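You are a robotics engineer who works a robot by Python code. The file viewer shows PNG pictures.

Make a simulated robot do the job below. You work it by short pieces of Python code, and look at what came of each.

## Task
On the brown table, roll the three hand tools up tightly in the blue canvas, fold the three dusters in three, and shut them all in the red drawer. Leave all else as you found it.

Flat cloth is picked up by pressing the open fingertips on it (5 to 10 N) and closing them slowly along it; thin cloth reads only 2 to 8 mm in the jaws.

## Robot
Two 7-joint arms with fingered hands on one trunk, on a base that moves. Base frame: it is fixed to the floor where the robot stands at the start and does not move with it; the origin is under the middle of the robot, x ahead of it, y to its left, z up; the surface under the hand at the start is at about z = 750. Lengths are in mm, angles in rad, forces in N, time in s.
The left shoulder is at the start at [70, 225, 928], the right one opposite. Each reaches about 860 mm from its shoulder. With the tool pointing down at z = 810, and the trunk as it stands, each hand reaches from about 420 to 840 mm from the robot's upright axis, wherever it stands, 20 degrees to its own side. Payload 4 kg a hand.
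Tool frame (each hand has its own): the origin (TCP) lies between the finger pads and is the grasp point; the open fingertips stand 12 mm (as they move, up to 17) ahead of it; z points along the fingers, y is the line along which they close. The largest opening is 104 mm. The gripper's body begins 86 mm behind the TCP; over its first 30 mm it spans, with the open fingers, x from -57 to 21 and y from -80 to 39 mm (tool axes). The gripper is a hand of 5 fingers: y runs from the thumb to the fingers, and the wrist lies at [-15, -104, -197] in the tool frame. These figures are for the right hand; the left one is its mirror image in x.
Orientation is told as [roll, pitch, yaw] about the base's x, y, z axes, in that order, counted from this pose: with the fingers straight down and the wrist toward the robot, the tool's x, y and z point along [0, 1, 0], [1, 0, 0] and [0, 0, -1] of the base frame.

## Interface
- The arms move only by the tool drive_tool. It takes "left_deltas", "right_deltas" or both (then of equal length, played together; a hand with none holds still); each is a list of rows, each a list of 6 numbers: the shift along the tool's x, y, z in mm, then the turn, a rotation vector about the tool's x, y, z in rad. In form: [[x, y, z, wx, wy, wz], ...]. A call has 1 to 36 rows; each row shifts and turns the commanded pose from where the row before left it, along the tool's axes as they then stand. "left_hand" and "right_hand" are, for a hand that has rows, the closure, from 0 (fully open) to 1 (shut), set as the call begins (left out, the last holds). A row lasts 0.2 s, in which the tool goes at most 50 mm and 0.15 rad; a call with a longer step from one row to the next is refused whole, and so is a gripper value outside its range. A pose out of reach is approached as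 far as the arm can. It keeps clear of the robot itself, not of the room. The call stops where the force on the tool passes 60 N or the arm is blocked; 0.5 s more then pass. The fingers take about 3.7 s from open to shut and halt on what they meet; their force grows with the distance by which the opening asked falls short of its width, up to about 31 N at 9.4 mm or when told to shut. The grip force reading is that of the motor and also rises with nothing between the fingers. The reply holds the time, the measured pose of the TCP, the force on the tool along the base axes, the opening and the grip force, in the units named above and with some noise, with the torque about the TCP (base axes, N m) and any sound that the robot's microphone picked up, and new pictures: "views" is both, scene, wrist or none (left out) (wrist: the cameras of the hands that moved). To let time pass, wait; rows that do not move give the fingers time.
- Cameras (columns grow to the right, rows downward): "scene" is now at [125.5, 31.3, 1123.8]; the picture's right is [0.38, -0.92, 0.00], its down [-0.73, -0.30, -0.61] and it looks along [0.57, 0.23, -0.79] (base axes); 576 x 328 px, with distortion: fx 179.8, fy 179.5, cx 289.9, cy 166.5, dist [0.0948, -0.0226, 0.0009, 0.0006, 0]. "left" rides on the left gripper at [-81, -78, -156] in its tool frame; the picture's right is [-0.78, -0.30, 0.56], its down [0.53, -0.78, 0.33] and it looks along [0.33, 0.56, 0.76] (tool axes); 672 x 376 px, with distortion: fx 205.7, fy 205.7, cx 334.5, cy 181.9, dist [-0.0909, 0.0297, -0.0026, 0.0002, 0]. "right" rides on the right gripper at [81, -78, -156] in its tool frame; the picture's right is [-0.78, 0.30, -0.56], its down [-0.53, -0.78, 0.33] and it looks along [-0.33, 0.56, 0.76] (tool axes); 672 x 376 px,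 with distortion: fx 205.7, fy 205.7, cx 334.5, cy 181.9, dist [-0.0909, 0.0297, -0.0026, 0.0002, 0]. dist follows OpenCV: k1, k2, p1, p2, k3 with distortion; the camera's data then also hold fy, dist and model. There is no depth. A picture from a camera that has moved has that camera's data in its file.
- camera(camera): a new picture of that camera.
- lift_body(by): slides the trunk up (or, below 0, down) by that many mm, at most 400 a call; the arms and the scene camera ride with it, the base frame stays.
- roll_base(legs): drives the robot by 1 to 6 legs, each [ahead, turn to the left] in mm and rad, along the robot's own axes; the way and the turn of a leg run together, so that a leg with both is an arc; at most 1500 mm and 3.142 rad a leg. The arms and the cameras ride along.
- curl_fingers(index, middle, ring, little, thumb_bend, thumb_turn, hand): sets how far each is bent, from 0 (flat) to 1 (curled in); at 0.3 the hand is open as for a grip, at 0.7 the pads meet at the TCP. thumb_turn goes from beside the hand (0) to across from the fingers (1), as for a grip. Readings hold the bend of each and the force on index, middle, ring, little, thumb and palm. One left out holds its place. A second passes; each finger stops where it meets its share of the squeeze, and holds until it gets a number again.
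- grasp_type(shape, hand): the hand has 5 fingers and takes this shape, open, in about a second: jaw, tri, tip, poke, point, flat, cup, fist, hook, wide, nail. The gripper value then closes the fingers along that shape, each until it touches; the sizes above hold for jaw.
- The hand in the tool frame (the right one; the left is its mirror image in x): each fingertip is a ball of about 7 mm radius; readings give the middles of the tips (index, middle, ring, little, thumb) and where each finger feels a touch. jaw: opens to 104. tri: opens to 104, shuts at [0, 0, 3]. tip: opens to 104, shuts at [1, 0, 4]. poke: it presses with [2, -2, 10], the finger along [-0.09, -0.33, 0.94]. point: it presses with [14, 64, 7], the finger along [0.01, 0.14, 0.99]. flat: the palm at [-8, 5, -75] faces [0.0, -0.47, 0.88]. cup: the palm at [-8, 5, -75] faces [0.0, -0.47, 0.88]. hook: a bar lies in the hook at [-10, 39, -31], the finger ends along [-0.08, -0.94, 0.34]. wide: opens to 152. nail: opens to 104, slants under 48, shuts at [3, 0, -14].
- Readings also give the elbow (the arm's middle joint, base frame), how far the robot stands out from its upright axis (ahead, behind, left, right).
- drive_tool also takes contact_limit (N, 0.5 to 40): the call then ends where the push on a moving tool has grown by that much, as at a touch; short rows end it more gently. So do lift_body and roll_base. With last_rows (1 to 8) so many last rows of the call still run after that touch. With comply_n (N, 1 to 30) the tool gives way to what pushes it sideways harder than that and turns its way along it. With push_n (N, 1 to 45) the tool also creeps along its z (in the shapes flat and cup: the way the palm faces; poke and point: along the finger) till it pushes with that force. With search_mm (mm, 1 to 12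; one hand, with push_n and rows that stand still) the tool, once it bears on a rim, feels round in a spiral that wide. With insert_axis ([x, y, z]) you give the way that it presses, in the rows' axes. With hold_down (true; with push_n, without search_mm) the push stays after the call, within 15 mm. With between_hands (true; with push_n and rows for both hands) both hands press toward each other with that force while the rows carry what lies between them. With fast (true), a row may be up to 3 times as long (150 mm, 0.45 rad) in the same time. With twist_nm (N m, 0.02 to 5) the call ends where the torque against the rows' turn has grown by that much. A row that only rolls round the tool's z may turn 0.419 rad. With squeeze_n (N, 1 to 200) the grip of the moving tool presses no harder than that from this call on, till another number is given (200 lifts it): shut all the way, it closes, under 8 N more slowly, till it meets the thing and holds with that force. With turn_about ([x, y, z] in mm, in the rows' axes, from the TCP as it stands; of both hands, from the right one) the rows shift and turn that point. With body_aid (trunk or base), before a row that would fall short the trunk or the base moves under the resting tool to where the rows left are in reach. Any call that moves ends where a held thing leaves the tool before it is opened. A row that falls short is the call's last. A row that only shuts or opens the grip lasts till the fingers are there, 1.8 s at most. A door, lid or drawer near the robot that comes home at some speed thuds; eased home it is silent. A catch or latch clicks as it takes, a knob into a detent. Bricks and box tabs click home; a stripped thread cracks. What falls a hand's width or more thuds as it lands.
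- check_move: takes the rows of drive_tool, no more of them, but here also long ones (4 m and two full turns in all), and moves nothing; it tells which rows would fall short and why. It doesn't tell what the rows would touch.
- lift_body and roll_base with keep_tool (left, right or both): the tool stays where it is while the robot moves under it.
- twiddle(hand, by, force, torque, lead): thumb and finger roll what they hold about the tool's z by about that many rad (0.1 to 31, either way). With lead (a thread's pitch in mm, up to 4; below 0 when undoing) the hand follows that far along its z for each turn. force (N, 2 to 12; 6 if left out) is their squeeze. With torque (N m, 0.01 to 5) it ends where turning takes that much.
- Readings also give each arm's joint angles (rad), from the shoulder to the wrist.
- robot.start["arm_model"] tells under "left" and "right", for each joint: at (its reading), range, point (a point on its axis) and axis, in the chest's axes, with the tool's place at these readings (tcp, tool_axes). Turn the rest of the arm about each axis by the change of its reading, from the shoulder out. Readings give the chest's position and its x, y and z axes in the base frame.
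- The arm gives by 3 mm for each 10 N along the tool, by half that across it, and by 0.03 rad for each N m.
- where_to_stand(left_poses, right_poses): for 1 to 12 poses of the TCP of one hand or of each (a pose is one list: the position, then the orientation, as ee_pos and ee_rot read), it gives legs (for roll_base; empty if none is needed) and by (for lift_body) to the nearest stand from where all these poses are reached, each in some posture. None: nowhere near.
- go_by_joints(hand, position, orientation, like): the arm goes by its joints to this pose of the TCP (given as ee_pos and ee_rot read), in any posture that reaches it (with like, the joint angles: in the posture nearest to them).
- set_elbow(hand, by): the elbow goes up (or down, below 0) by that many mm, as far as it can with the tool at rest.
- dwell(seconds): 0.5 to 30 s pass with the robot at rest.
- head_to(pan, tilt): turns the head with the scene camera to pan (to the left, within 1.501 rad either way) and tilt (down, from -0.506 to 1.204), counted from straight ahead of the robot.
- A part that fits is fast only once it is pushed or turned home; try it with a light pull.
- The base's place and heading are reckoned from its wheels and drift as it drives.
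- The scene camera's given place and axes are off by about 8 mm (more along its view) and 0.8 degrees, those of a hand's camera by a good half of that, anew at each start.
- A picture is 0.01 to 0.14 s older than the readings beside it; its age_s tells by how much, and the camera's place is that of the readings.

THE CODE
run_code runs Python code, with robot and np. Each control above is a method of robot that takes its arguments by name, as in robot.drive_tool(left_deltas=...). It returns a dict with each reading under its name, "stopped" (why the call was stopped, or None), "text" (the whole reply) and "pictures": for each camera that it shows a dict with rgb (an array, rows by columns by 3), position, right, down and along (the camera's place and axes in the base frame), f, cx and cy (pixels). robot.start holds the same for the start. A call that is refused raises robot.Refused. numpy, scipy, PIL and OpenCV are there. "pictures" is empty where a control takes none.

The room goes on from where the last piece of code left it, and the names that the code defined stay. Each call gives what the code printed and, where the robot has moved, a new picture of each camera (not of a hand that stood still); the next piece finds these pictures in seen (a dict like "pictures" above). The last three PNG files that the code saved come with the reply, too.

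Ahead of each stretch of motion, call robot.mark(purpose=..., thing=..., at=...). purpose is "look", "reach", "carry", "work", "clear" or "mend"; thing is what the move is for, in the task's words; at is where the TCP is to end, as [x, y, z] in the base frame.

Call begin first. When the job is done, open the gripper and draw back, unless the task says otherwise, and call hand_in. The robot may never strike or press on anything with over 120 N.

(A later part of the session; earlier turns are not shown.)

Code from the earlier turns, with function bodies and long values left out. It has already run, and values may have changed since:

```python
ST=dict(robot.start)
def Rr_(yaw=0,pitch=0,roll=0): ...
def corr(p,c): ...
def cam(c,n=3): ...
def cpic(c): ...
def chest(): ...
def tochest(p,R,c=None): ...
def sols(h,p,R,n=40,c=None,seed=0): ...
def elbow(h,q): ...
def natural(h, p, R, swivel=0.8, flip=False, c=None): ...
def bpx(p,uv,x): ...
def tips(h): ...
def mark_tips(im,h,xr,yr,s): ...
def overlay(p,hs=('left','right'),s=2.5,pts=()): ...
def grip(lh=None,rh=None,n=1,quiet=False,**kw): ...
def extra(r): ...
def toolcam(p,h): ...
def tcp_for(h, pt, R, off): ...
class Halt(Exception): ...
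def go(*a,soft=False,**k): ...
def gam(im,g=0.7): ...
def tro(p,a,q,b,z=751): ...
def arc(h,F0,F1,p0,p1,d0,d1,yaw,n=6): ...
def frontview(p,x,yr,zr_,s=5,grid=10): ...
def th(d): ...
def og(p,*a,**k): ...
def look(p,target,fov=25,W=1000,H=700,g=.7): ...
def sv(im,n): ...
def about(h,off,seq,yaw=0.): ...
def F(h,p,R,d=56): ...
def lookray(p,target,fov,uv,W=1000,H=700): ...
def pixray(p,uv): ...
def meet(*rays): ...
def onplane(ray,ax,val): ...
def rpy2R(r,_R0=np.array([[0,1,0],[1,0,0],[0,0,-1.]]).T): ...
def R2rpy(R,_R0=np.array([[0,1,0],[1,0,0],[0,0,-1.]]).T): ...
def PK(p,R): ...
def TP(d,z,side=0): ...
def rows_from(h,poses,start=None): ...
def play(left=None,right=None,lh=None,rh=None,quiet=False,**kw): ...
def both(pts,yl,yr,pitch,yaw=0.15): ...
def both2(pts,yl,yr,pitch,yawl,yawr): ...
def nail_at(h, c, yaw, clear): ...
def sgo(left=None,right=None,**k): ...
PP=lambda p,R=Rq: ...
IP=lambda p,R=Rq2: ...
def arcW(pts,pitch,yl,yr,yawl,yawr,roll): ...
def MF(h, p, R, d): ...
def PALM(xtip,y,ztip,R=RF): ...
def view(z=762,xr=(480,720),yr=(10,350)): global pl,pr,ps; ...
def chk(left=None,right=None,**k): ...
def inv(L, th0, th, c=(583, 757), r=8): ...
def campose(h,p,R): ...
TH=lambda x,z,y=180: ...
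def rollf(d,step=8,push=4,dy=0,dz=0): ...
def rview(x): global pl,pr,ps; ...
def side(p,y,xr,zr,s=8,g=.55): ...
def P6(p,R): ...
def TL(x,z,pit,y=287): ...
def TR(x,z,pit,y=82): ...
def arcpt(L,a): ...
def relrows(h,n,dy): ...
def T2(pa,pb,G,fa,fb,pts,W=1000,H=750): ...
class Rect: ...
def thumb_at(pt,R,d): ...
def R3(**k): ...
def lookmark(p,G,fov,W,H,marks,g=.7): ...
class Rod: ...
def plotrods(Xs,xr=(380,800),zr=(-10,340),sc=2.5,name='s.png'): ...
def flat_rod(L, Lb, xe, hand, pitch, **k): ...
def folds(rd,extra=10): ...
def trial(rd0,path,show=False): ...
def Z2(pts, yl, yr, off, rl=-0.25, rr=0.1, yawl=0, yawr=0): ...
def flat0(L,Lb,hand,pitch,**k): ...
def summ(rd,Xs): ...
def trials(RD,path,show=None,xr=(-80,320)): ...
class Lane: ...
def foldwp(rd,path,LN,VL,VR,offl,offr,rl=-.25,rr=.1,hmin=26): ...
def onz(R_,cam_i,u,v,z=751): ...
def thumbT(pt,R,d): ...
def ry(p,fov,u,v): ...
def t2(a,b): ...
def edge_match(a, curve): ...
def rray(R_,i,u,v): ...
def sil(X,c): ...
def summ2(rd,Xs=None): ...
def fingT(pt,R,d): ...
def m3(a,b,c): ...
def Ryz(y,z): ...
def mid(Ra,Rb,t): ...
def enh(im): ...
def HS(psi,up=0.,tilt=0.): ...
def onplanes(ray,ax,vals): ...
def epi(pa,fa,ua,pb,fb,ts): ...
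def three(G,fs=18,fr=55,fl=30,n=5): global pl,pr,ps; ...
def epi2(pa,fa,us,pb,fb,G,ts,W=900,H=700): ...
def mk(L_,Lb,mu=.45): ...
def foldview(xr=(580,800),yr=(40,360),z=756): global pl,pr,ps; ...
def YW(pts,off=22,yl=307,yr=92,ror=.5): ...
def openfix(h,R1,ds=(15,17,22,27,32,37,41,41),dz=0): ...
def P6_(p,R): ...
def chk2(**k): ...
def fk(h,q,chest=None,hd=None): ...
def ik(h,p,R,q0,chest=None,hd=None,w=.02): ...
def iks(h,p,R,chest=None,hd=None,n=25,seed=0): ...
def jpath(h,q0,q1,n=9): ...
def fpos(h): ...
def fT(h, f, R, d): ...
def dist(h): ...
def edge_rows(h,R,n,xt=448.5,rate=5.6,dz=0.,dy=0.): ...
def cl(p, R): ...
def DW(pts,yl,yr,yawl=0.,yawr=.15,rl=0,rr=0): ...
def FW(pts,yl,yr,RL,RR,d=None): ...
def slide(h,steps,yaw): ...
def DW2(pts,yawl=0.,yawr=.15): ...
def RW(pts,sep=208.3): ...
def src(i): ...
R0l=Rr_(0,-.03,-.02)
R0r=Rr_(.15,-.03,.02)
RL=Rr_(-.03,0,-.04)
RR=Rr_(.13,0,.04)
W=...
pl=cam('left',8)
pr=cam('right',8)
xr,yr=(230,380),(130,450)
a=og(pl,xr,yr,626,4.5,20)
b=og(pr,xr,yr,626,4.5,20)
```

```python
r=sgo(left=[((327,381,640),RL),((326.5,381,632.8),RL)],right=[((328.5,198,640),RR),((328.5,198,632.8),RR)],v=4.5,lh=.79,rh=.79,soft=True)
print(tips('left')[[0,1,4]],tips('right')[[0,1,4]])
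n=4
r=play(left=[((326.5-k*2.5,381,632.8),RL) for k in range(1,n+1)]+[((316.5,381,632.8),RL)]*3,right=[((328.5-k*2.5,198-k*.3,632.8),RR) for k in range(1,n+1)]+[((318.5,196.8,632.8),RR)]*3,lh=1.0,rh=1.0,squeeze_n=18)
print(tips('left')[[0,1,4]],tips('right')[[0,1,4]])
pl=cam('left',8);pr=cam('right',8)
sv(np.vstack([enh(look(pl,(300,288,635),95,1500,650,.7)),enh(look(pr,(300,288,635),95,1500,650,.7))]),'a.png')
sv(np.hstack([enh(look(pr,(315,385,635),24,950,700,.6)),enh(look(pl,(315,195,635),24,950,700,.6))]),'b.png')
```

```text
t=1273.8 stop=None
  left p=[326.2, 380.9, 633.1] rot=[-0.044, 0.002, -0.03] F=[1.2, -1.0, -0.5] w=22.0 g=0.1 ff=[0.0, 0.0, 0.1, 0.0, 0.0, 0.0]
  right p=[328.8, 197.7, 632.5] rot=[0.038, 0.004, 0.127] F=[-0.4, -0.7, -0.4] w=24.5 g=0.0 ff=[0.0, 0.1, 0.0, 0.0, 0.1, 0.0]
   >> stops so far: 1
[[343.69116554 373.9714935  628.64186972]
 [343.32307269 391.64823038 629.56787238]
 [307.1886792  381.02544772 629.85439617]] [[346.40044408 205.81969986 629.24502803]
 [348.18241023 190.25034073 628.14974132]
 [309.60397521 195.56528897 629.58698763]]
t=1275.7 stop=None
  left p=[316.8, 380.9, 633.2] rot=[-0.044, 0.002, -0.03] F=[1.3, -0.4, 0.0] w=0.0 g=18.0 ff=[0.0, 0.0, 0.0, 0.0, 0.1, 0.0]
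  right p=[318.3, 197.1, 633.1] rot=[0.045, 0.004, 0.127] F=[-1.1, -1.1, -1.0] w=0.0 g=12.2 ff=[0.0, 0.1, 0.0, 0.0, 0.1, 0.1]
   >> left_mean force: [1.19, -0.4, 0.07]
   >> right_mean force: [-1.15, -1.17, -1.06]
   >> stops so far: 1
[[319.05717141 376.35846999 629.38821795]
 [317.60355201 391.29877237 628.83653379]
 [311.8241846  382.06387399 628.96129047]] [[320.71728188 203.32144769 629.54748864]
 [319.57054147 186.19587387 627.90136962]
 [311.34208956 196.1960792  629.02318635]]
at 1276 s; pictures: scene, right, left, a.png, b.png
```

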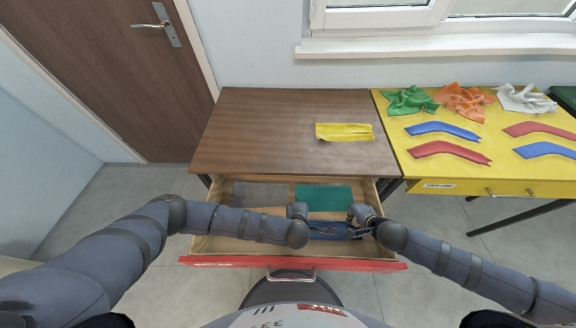

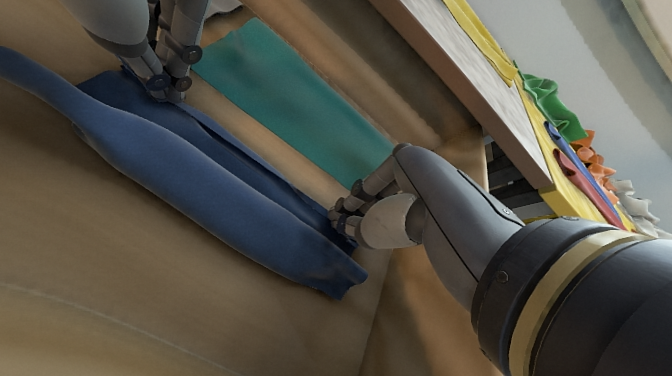

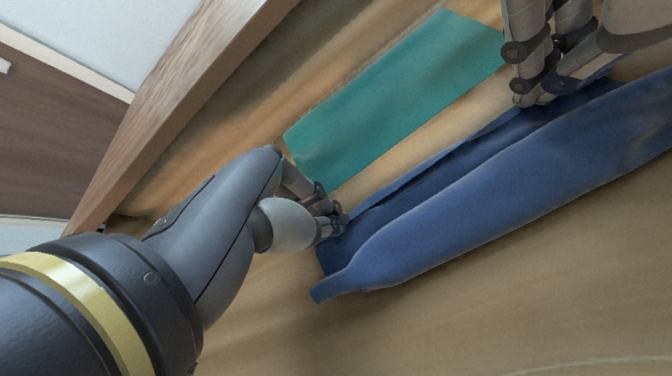

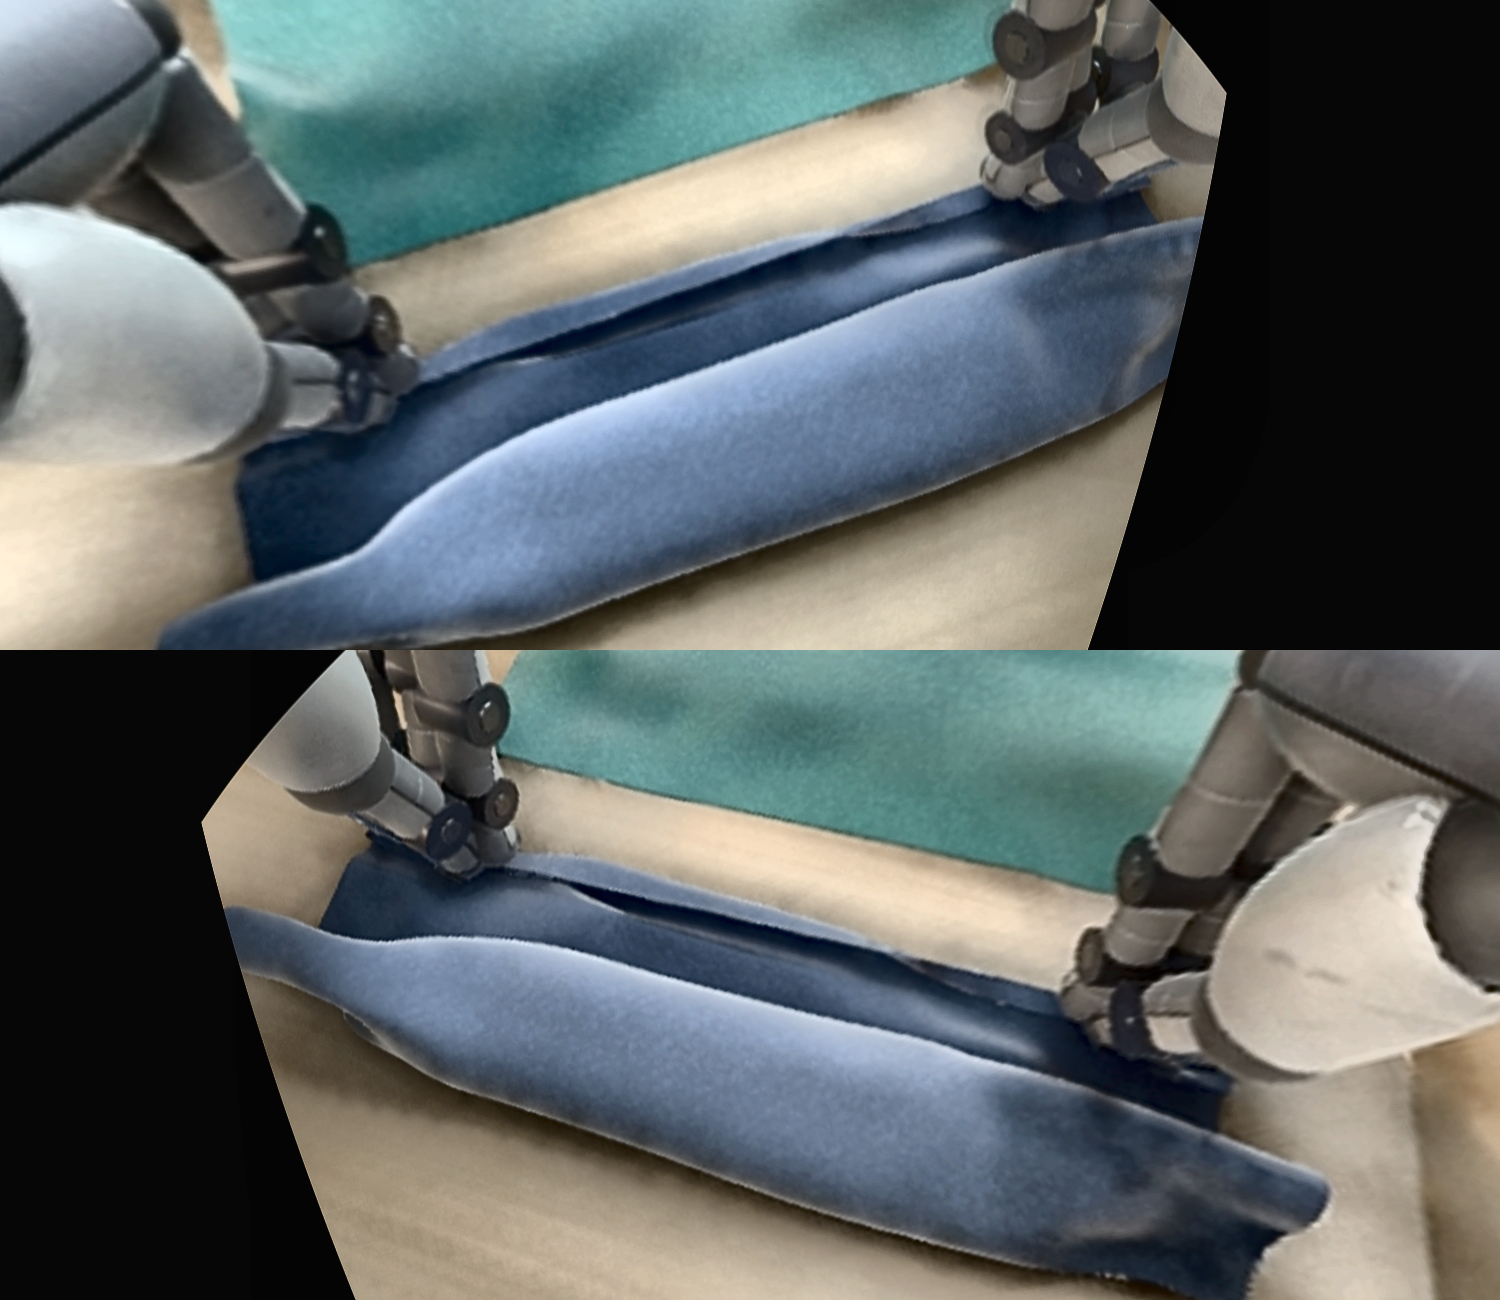

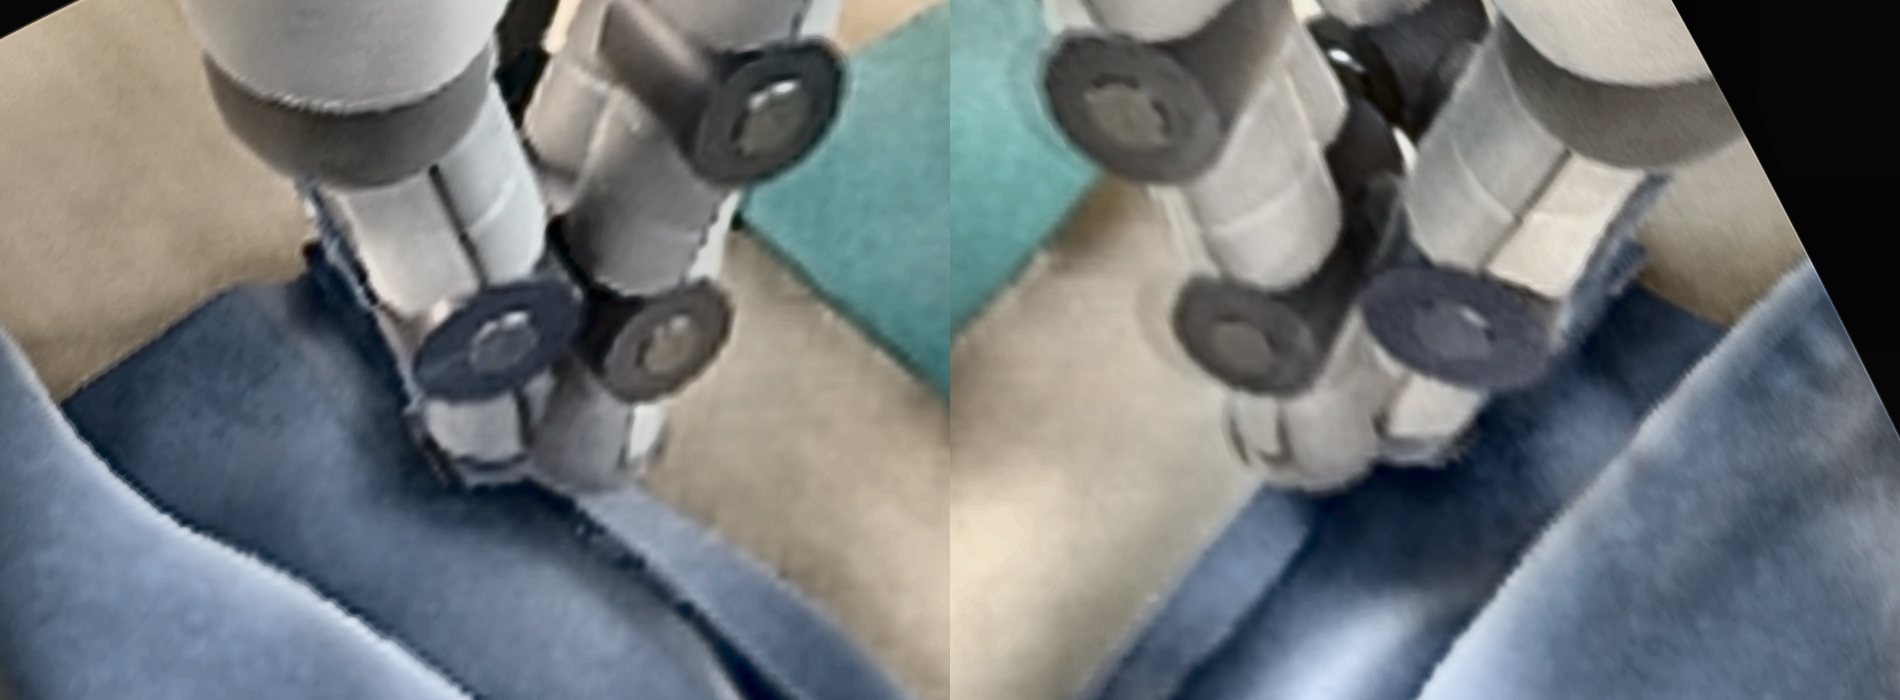

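```python
r=sgo(left=[((315,381,642),RL)],right=[((317,197,642),RR)],v=4,soft=True)
print(tips('left')[[0,1,4]],tips('right')[[0,1,4]])
pl=cam('left',8);pr=cam('right',8)
sv(np.vstack([enh(look(pl,(300,288,635),95,1500,650,.7)),enh(look(pr,(300,288,635),95,1500,650,.7))]),'a.png')
sv(np.hstack([enh(look(pr,(315,385,635),24,950,700,.6)),enh(look(pl,(315,195,635),24,950,700,.6))]),'b.png')
```

```text
t=1277.4 stop=None
  left p=[314.9, 380.9, 641.9] rot=[-0.035, 0.002, -0.03] F=[1.8, 0.0, 0.2] w=0.0 g=12.5 ff=[0.0, 0.0, 0.1, 0.1, 0.0, 0.0]
  right p=[317.2, 196.9, 642.2] rot=[0.045, -0.005, 0.126] F=[-1.8, -1.4, -2.2] w=0.0 g=6.9 ff=[0.0, 0.1, 0.0, 0.0, 0.1, 0.1]
   >> stops so far: 1
[[316.97772499 373.70225379 638.2427458 ]
 [315.33017356 392.22768293 637.00014794]
 [312.54901381 382.8336921  637.93721073]] [[318.04137944 203.91651973 638.91358379]
 [318.08274665 186.94930373 637.1438748 ]
 [314.93119561 195.77435119 640.64905145]]
at 1284 s; pictures: scene, right, left, a.png, b.png
```

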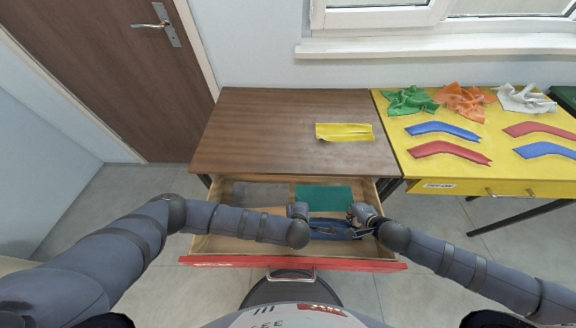

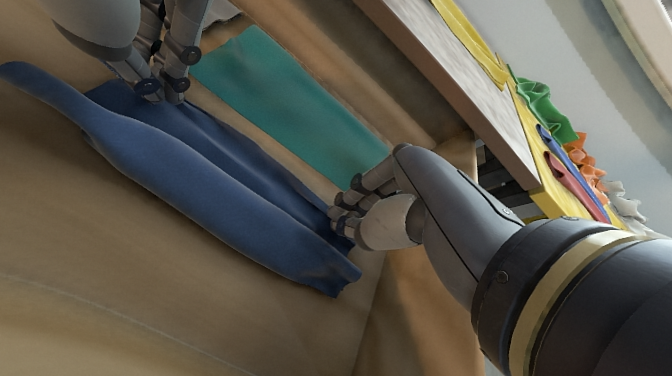

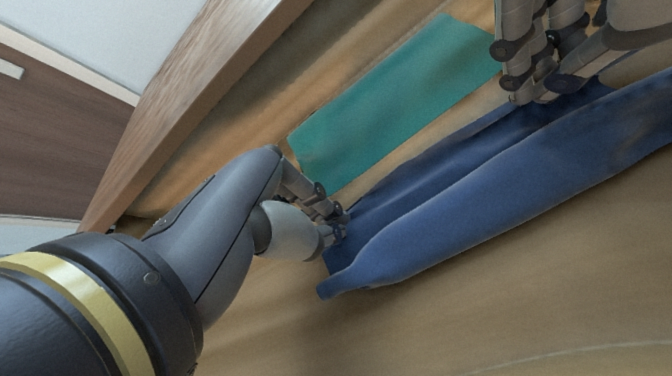

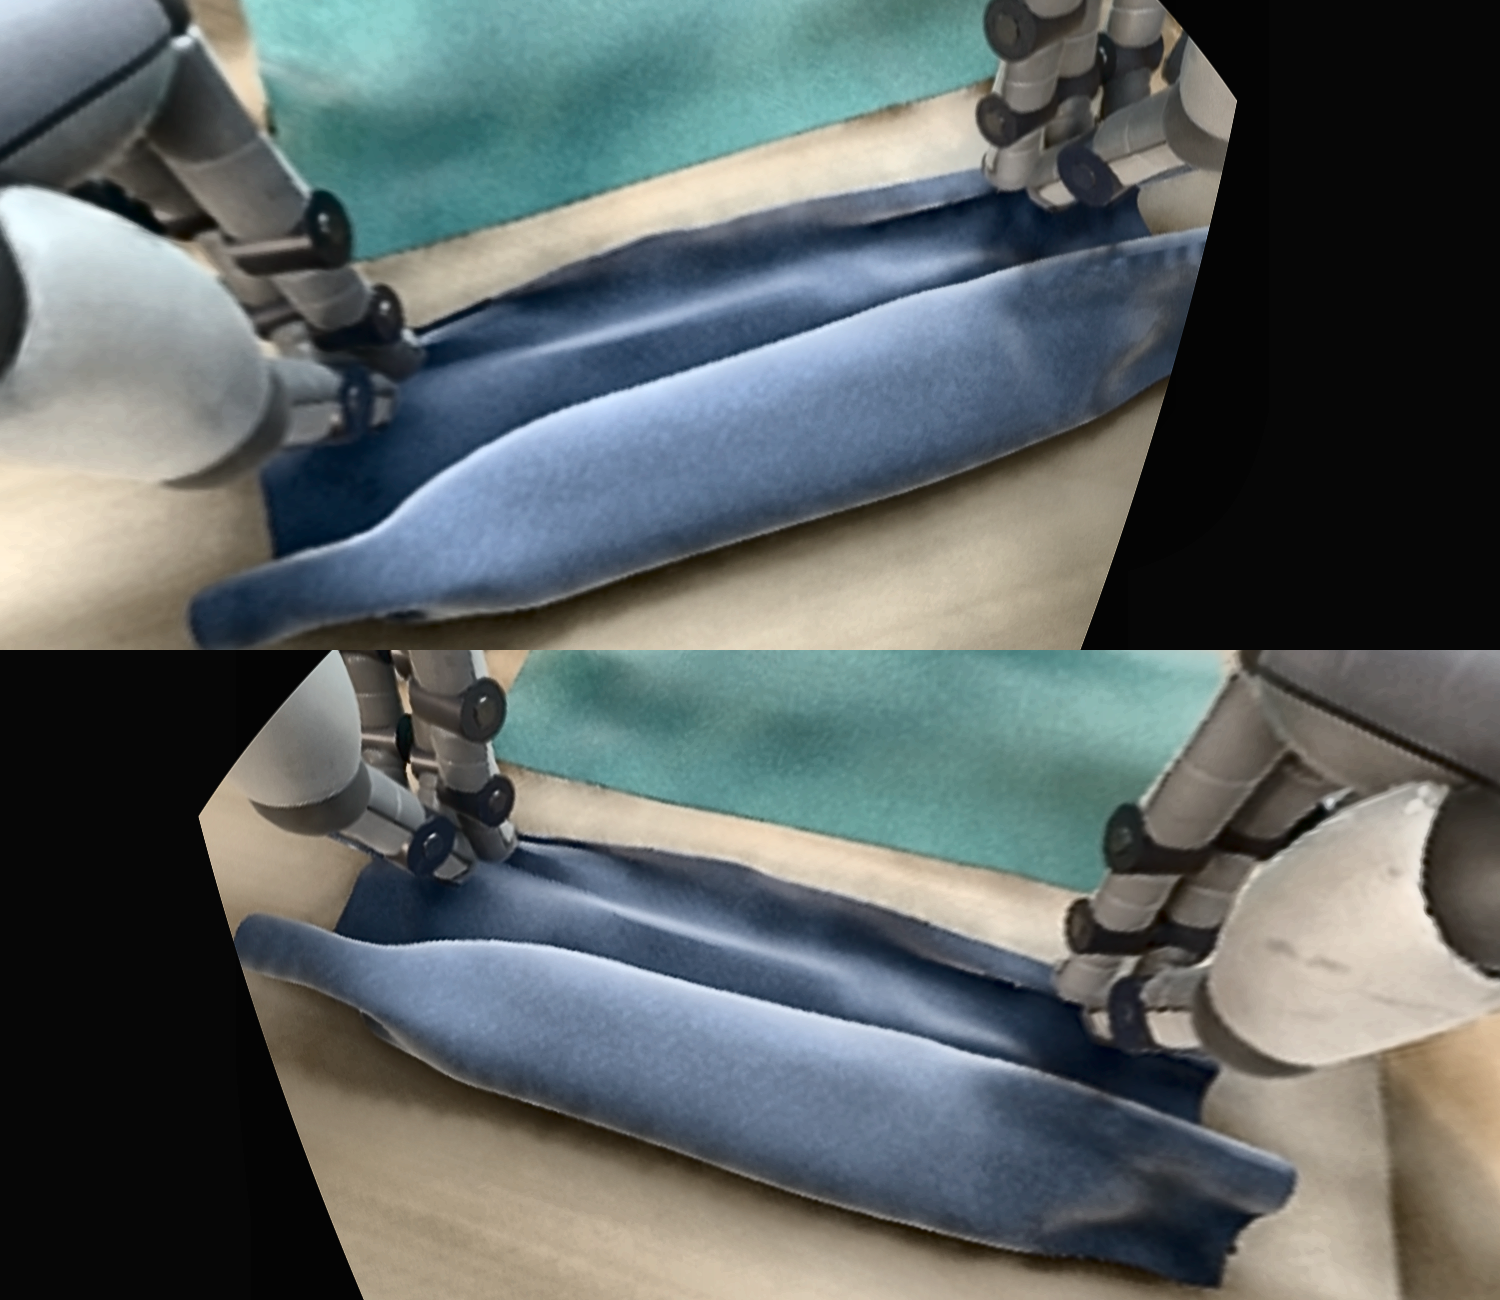

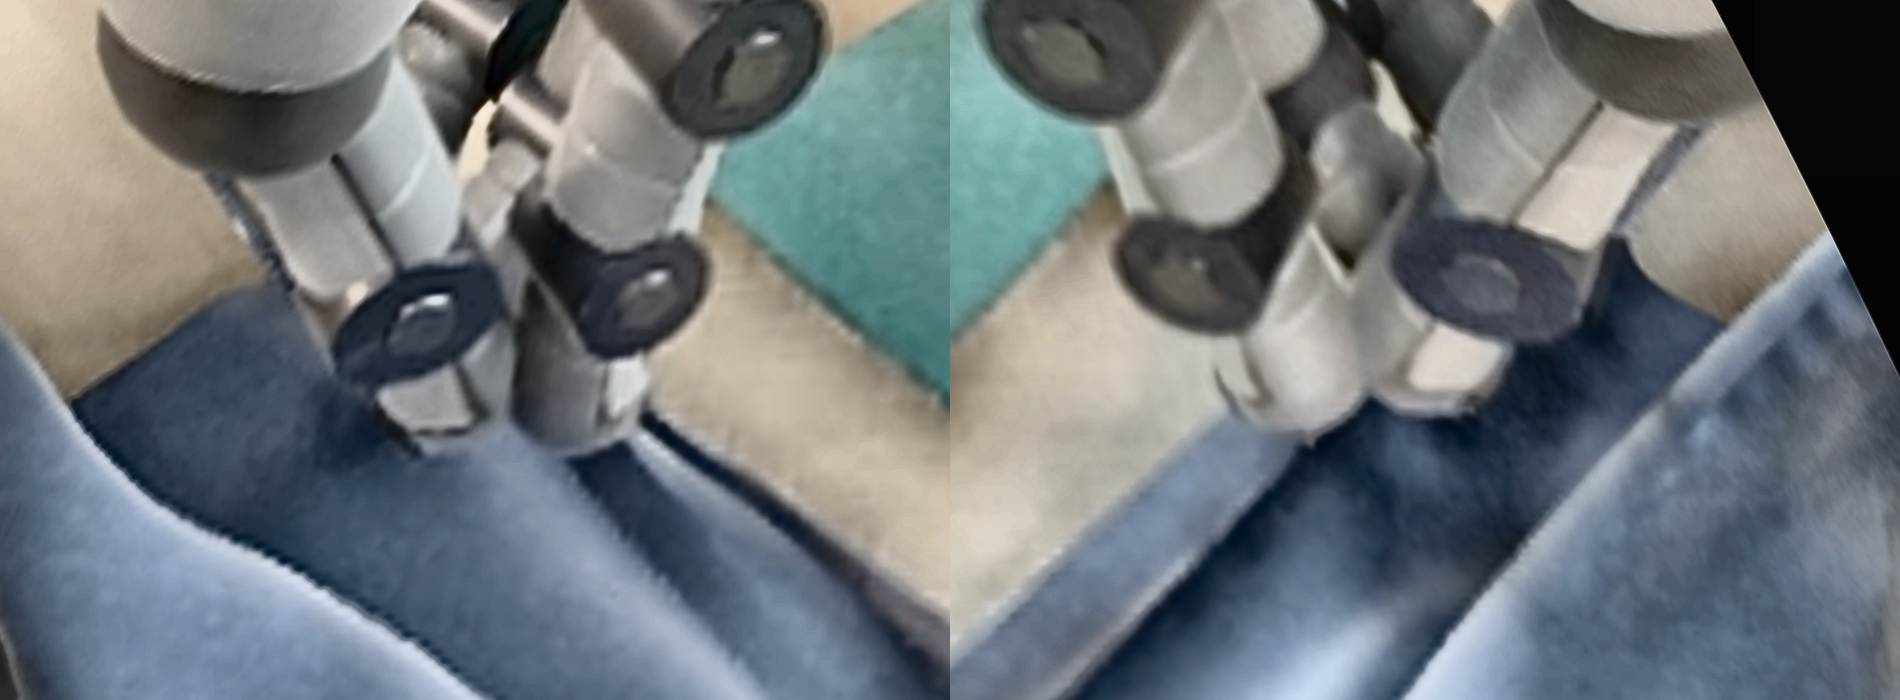

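```python
def FP(pts,yl=385,yr=193,yawl=-.02,yawr=.10,rl=-.04,rr=.04):
    # pts: (finger x, finger z, pitch, tip distance)
    L=[(fT('left',(x,yl+1.5,z),Rr_(yawl,p,rl),d),Rr_(yawl,p,rl)) for x,z,p,d in pts]
    R_=[(fT('right',(x+1,yr+1,z),Rr_(yawr,p,rr),d),Rr_(yawr,p,rr)) for x,z,p,d in pts]
    return dict(left=L,right=R_)
pts=[(323,644,.04,18),(328,648,.10,22),(333,650,.16,27),(338,651,.22,33),(342,651,.28,38),(345,650,.33,44),(347,649,.38,49),(348,647,.42,55),(348,645,.46,60),(348,643,.49,66),(348,641,.5,71),(348,639,.5,72)]
W=FP(pts)
for x,z,p,d in pts[::3]: print('thumb',round(x-d*np.cos(p)),round(z+d*np.sin(p)))
print(robot.check_move(left_deltas=rows_from('left',W['left']),right_deltas=rows_from('right',W['right']))['text'].split('\n')[0])
W2=FP(pts+[(348,628,.5,72),(325,628,.5,72),(310,640,.4,55),(303,652,.25,40),(297,660,.1,20),(265,660,.1,15)])
print(robot.check_move(left_deltas=rows_from('left',W2['left']),right_deltas=rows_from('right',W2['right']))['text'].split('\n')[0])
```

```text
thumb 305 645
thumb 306 658
thumb 301 667
thumb 290 674
every row is in reach
every row is in reach
at 1286 s; pictures: scene
```

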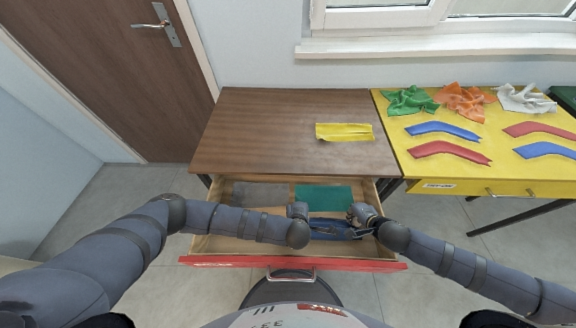

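```python
robot.mark(purpose='mend',thing='blue canvas flap',at=[316,290,650])
r=play(**W,lh=.45,rh=.45,squeeze_n=200)
print(tips('left').round(1),tips('right').round(1),ST['left_elbow'],ST['right_elbow'])
pl=cam('left',8);pr=cam('right',8)
print(pl['position'],pr['position'])
xr,yr=(230,380),(130,450)
a=og(pl,xr,yr,626,4.5,20);b=og(pr,xr,yr,626,4.5,20)
for im in(a,b): mark_tips(im,'left',xr,yr,4.5);mark_tips(im,'right',xr,yr,4.5)
sv(np.vstack([a,b]),'a.png')
sv(np.hstack([enh(look(pr,(325,385,632),28,950,700,.6)),enh(look(pl,(325,195,632),28,950,700,.6))]),'b.png')
```

```text
t=1289.8 stop=None
  left p=[318.4, 384.4, 659.6] rot=[-0.038, 0.494, -0.021] F=[1.7, 0.5, -1.4] w=57.0 g=0.0 ff=[0.1, 0.0, 0.1, 0.0, 0.0, 0.0]
  right p=[319.4, 193.6, 660.0] rot=[0.031, 0.499, 0.101] F=[-0.1, -2.3, -0.3] w=57.0 g=0.0 ff=[0.0, 0.0, 0.0, 0.1, 0.0, 0.1]
   >> stops so far: 1
[[347.1 378.1 639.2]
 [348.8 394.6 639.3]
 [349.4 411.6 641.3]
 [357.2 426.7 650.5]
 [283.5 385.6 674.2]] [[349.2 202.7 640.2]
 [350.2 186.  638.6]
 [353.5 168.8 642.4]
 [361.6 153.7 651. ]
 [285.  190.1 675.1]] [255.0, 706.0, 936.0] [123.0, -57.0, 942.0]
[326.16458846 308.78576563 834.69604091] [317.22339439 274.90639833 841.49636521]
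at 1290 s; pictures: scene, right, left, a.png, b.png
```

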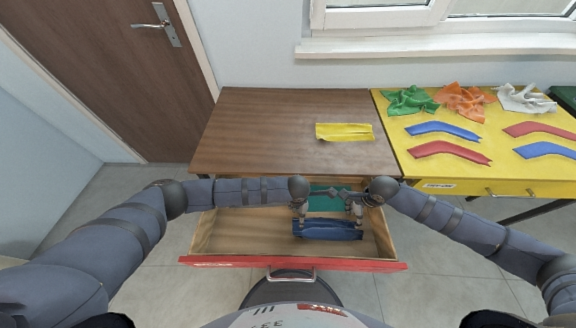

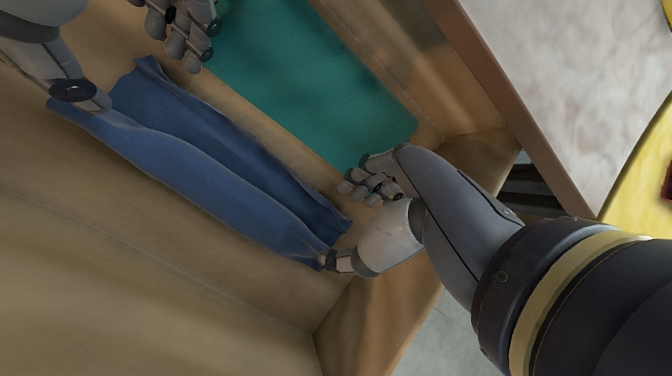

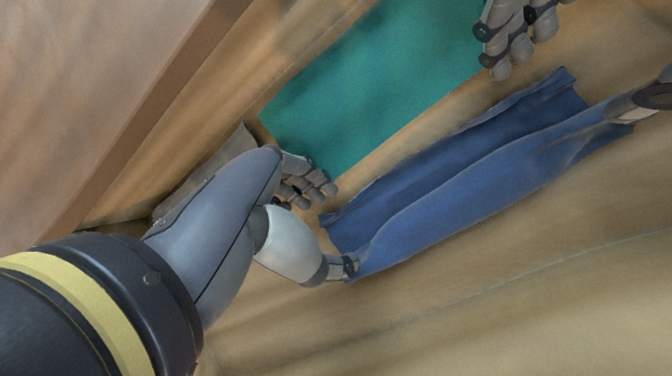

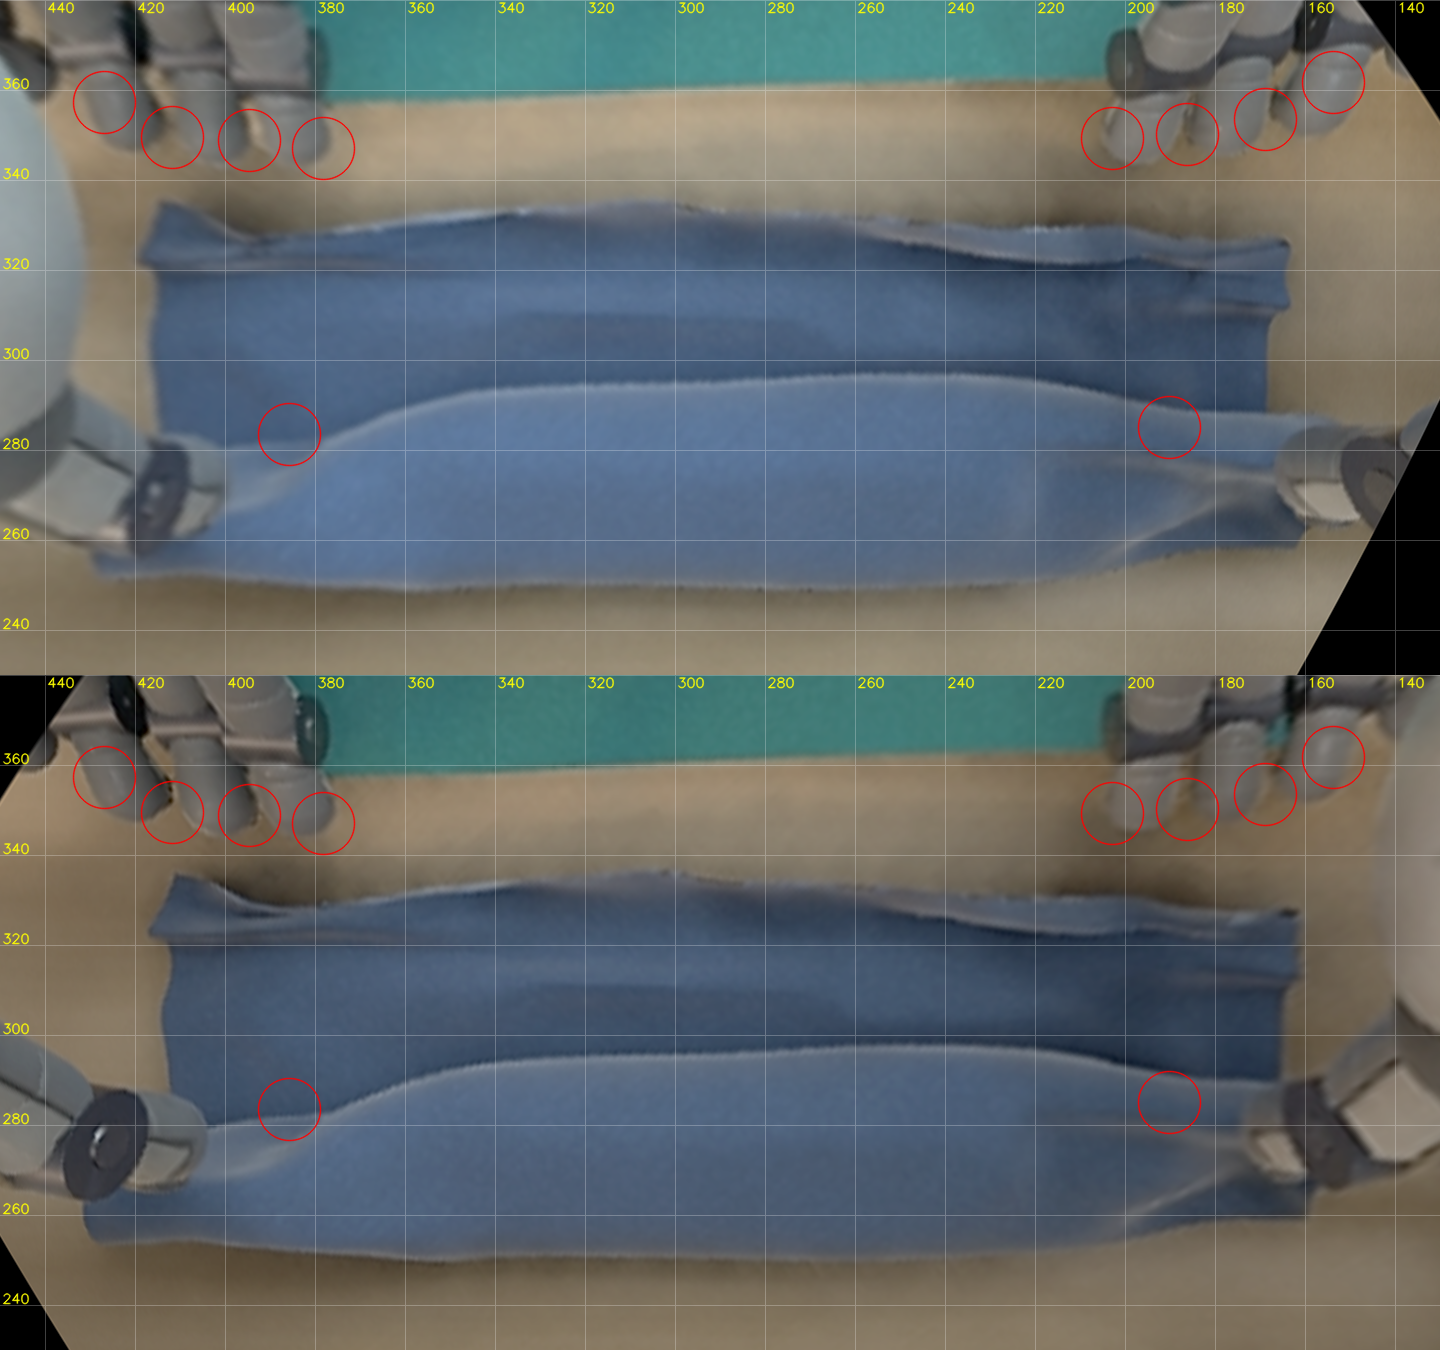

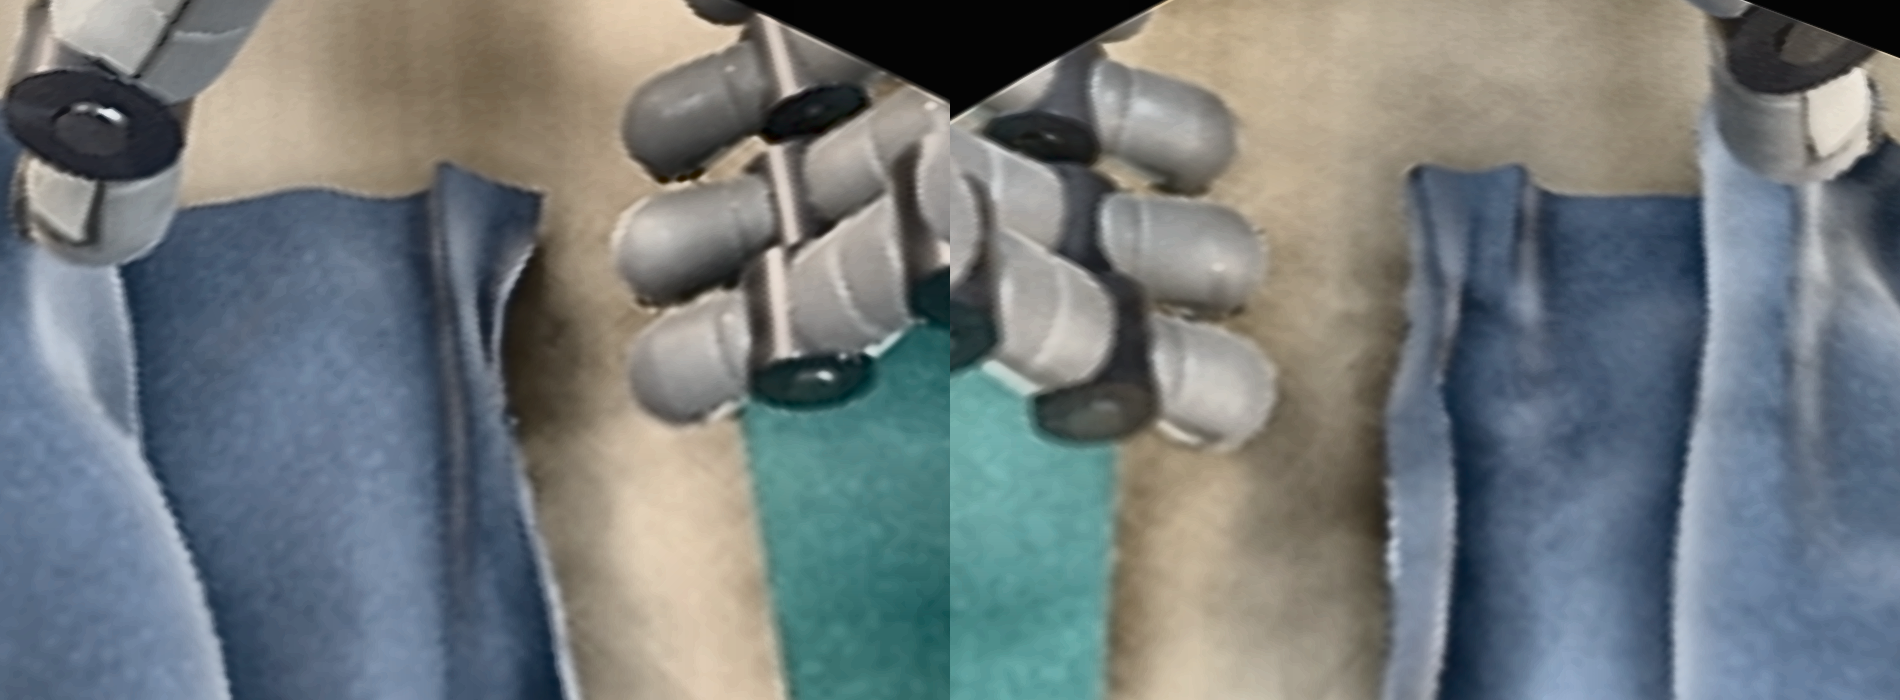

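```python
W=FP([(346,631,.5,72),(343,626.6,.5,72),(338,626.4,.5,72),(327,626.4,.5,72)])
r=sgo(**W,v=4,soft=True)
print(tips('left').round(1)[[0,1,2,4]],tips('right').round(1)[[0,1,2,4]])
def rv(x=315,z=632):
    global pl,pr
    pl=cam('left',6);pr=cam('right',6)
    xr,yr=(220,370),(130,450)
    a=og(pl,xr,yr,z,4.5,20);b=og(pr,xr,yr,z,4.5,20)
    sv(np.vstack([a,b]),'a.png')
    sv(np.hstack([enh(look(pr,(x,385,z),28,950,700,.6)),enh(look(pl,(x,195,z),28,950,700,.6))]),'b.png')
rv()
```

```text
t=1292.0 stop=None
  left p=[297.2, 385.1, 646.9] rot=[-0.038, 0.503, -0.023] F=[2.4, -0.3, 0.3] w=57.0 g=0.1 ff=[0.1, 0.1, 0.1, 0.0, 0.0, 0.0]
  right p=[298.1, 193.3, 646.8] rot=[0.042, 0.499, 0.105] F=[0.1, -0.3, 0.0] w=57.0 g=0.1 ff=[0.0, 0.0, 0.0, 0.0, 0.1, 0.1]
   >> stops so far: 1
[[325.7 378.8 626.3]
 [327.4 395.3 626.3]
 [328.1 412.3 628.3]
 [262.5 386.4 661.8]] [[327.9 202.6 627.1]
 [328.9 185.9 625.3]
 [332.1 168.6 628.9]
 [263.7 189.7 661.9]]
at 1292 s; pictures: scene, right, left, a.png, b.png
```

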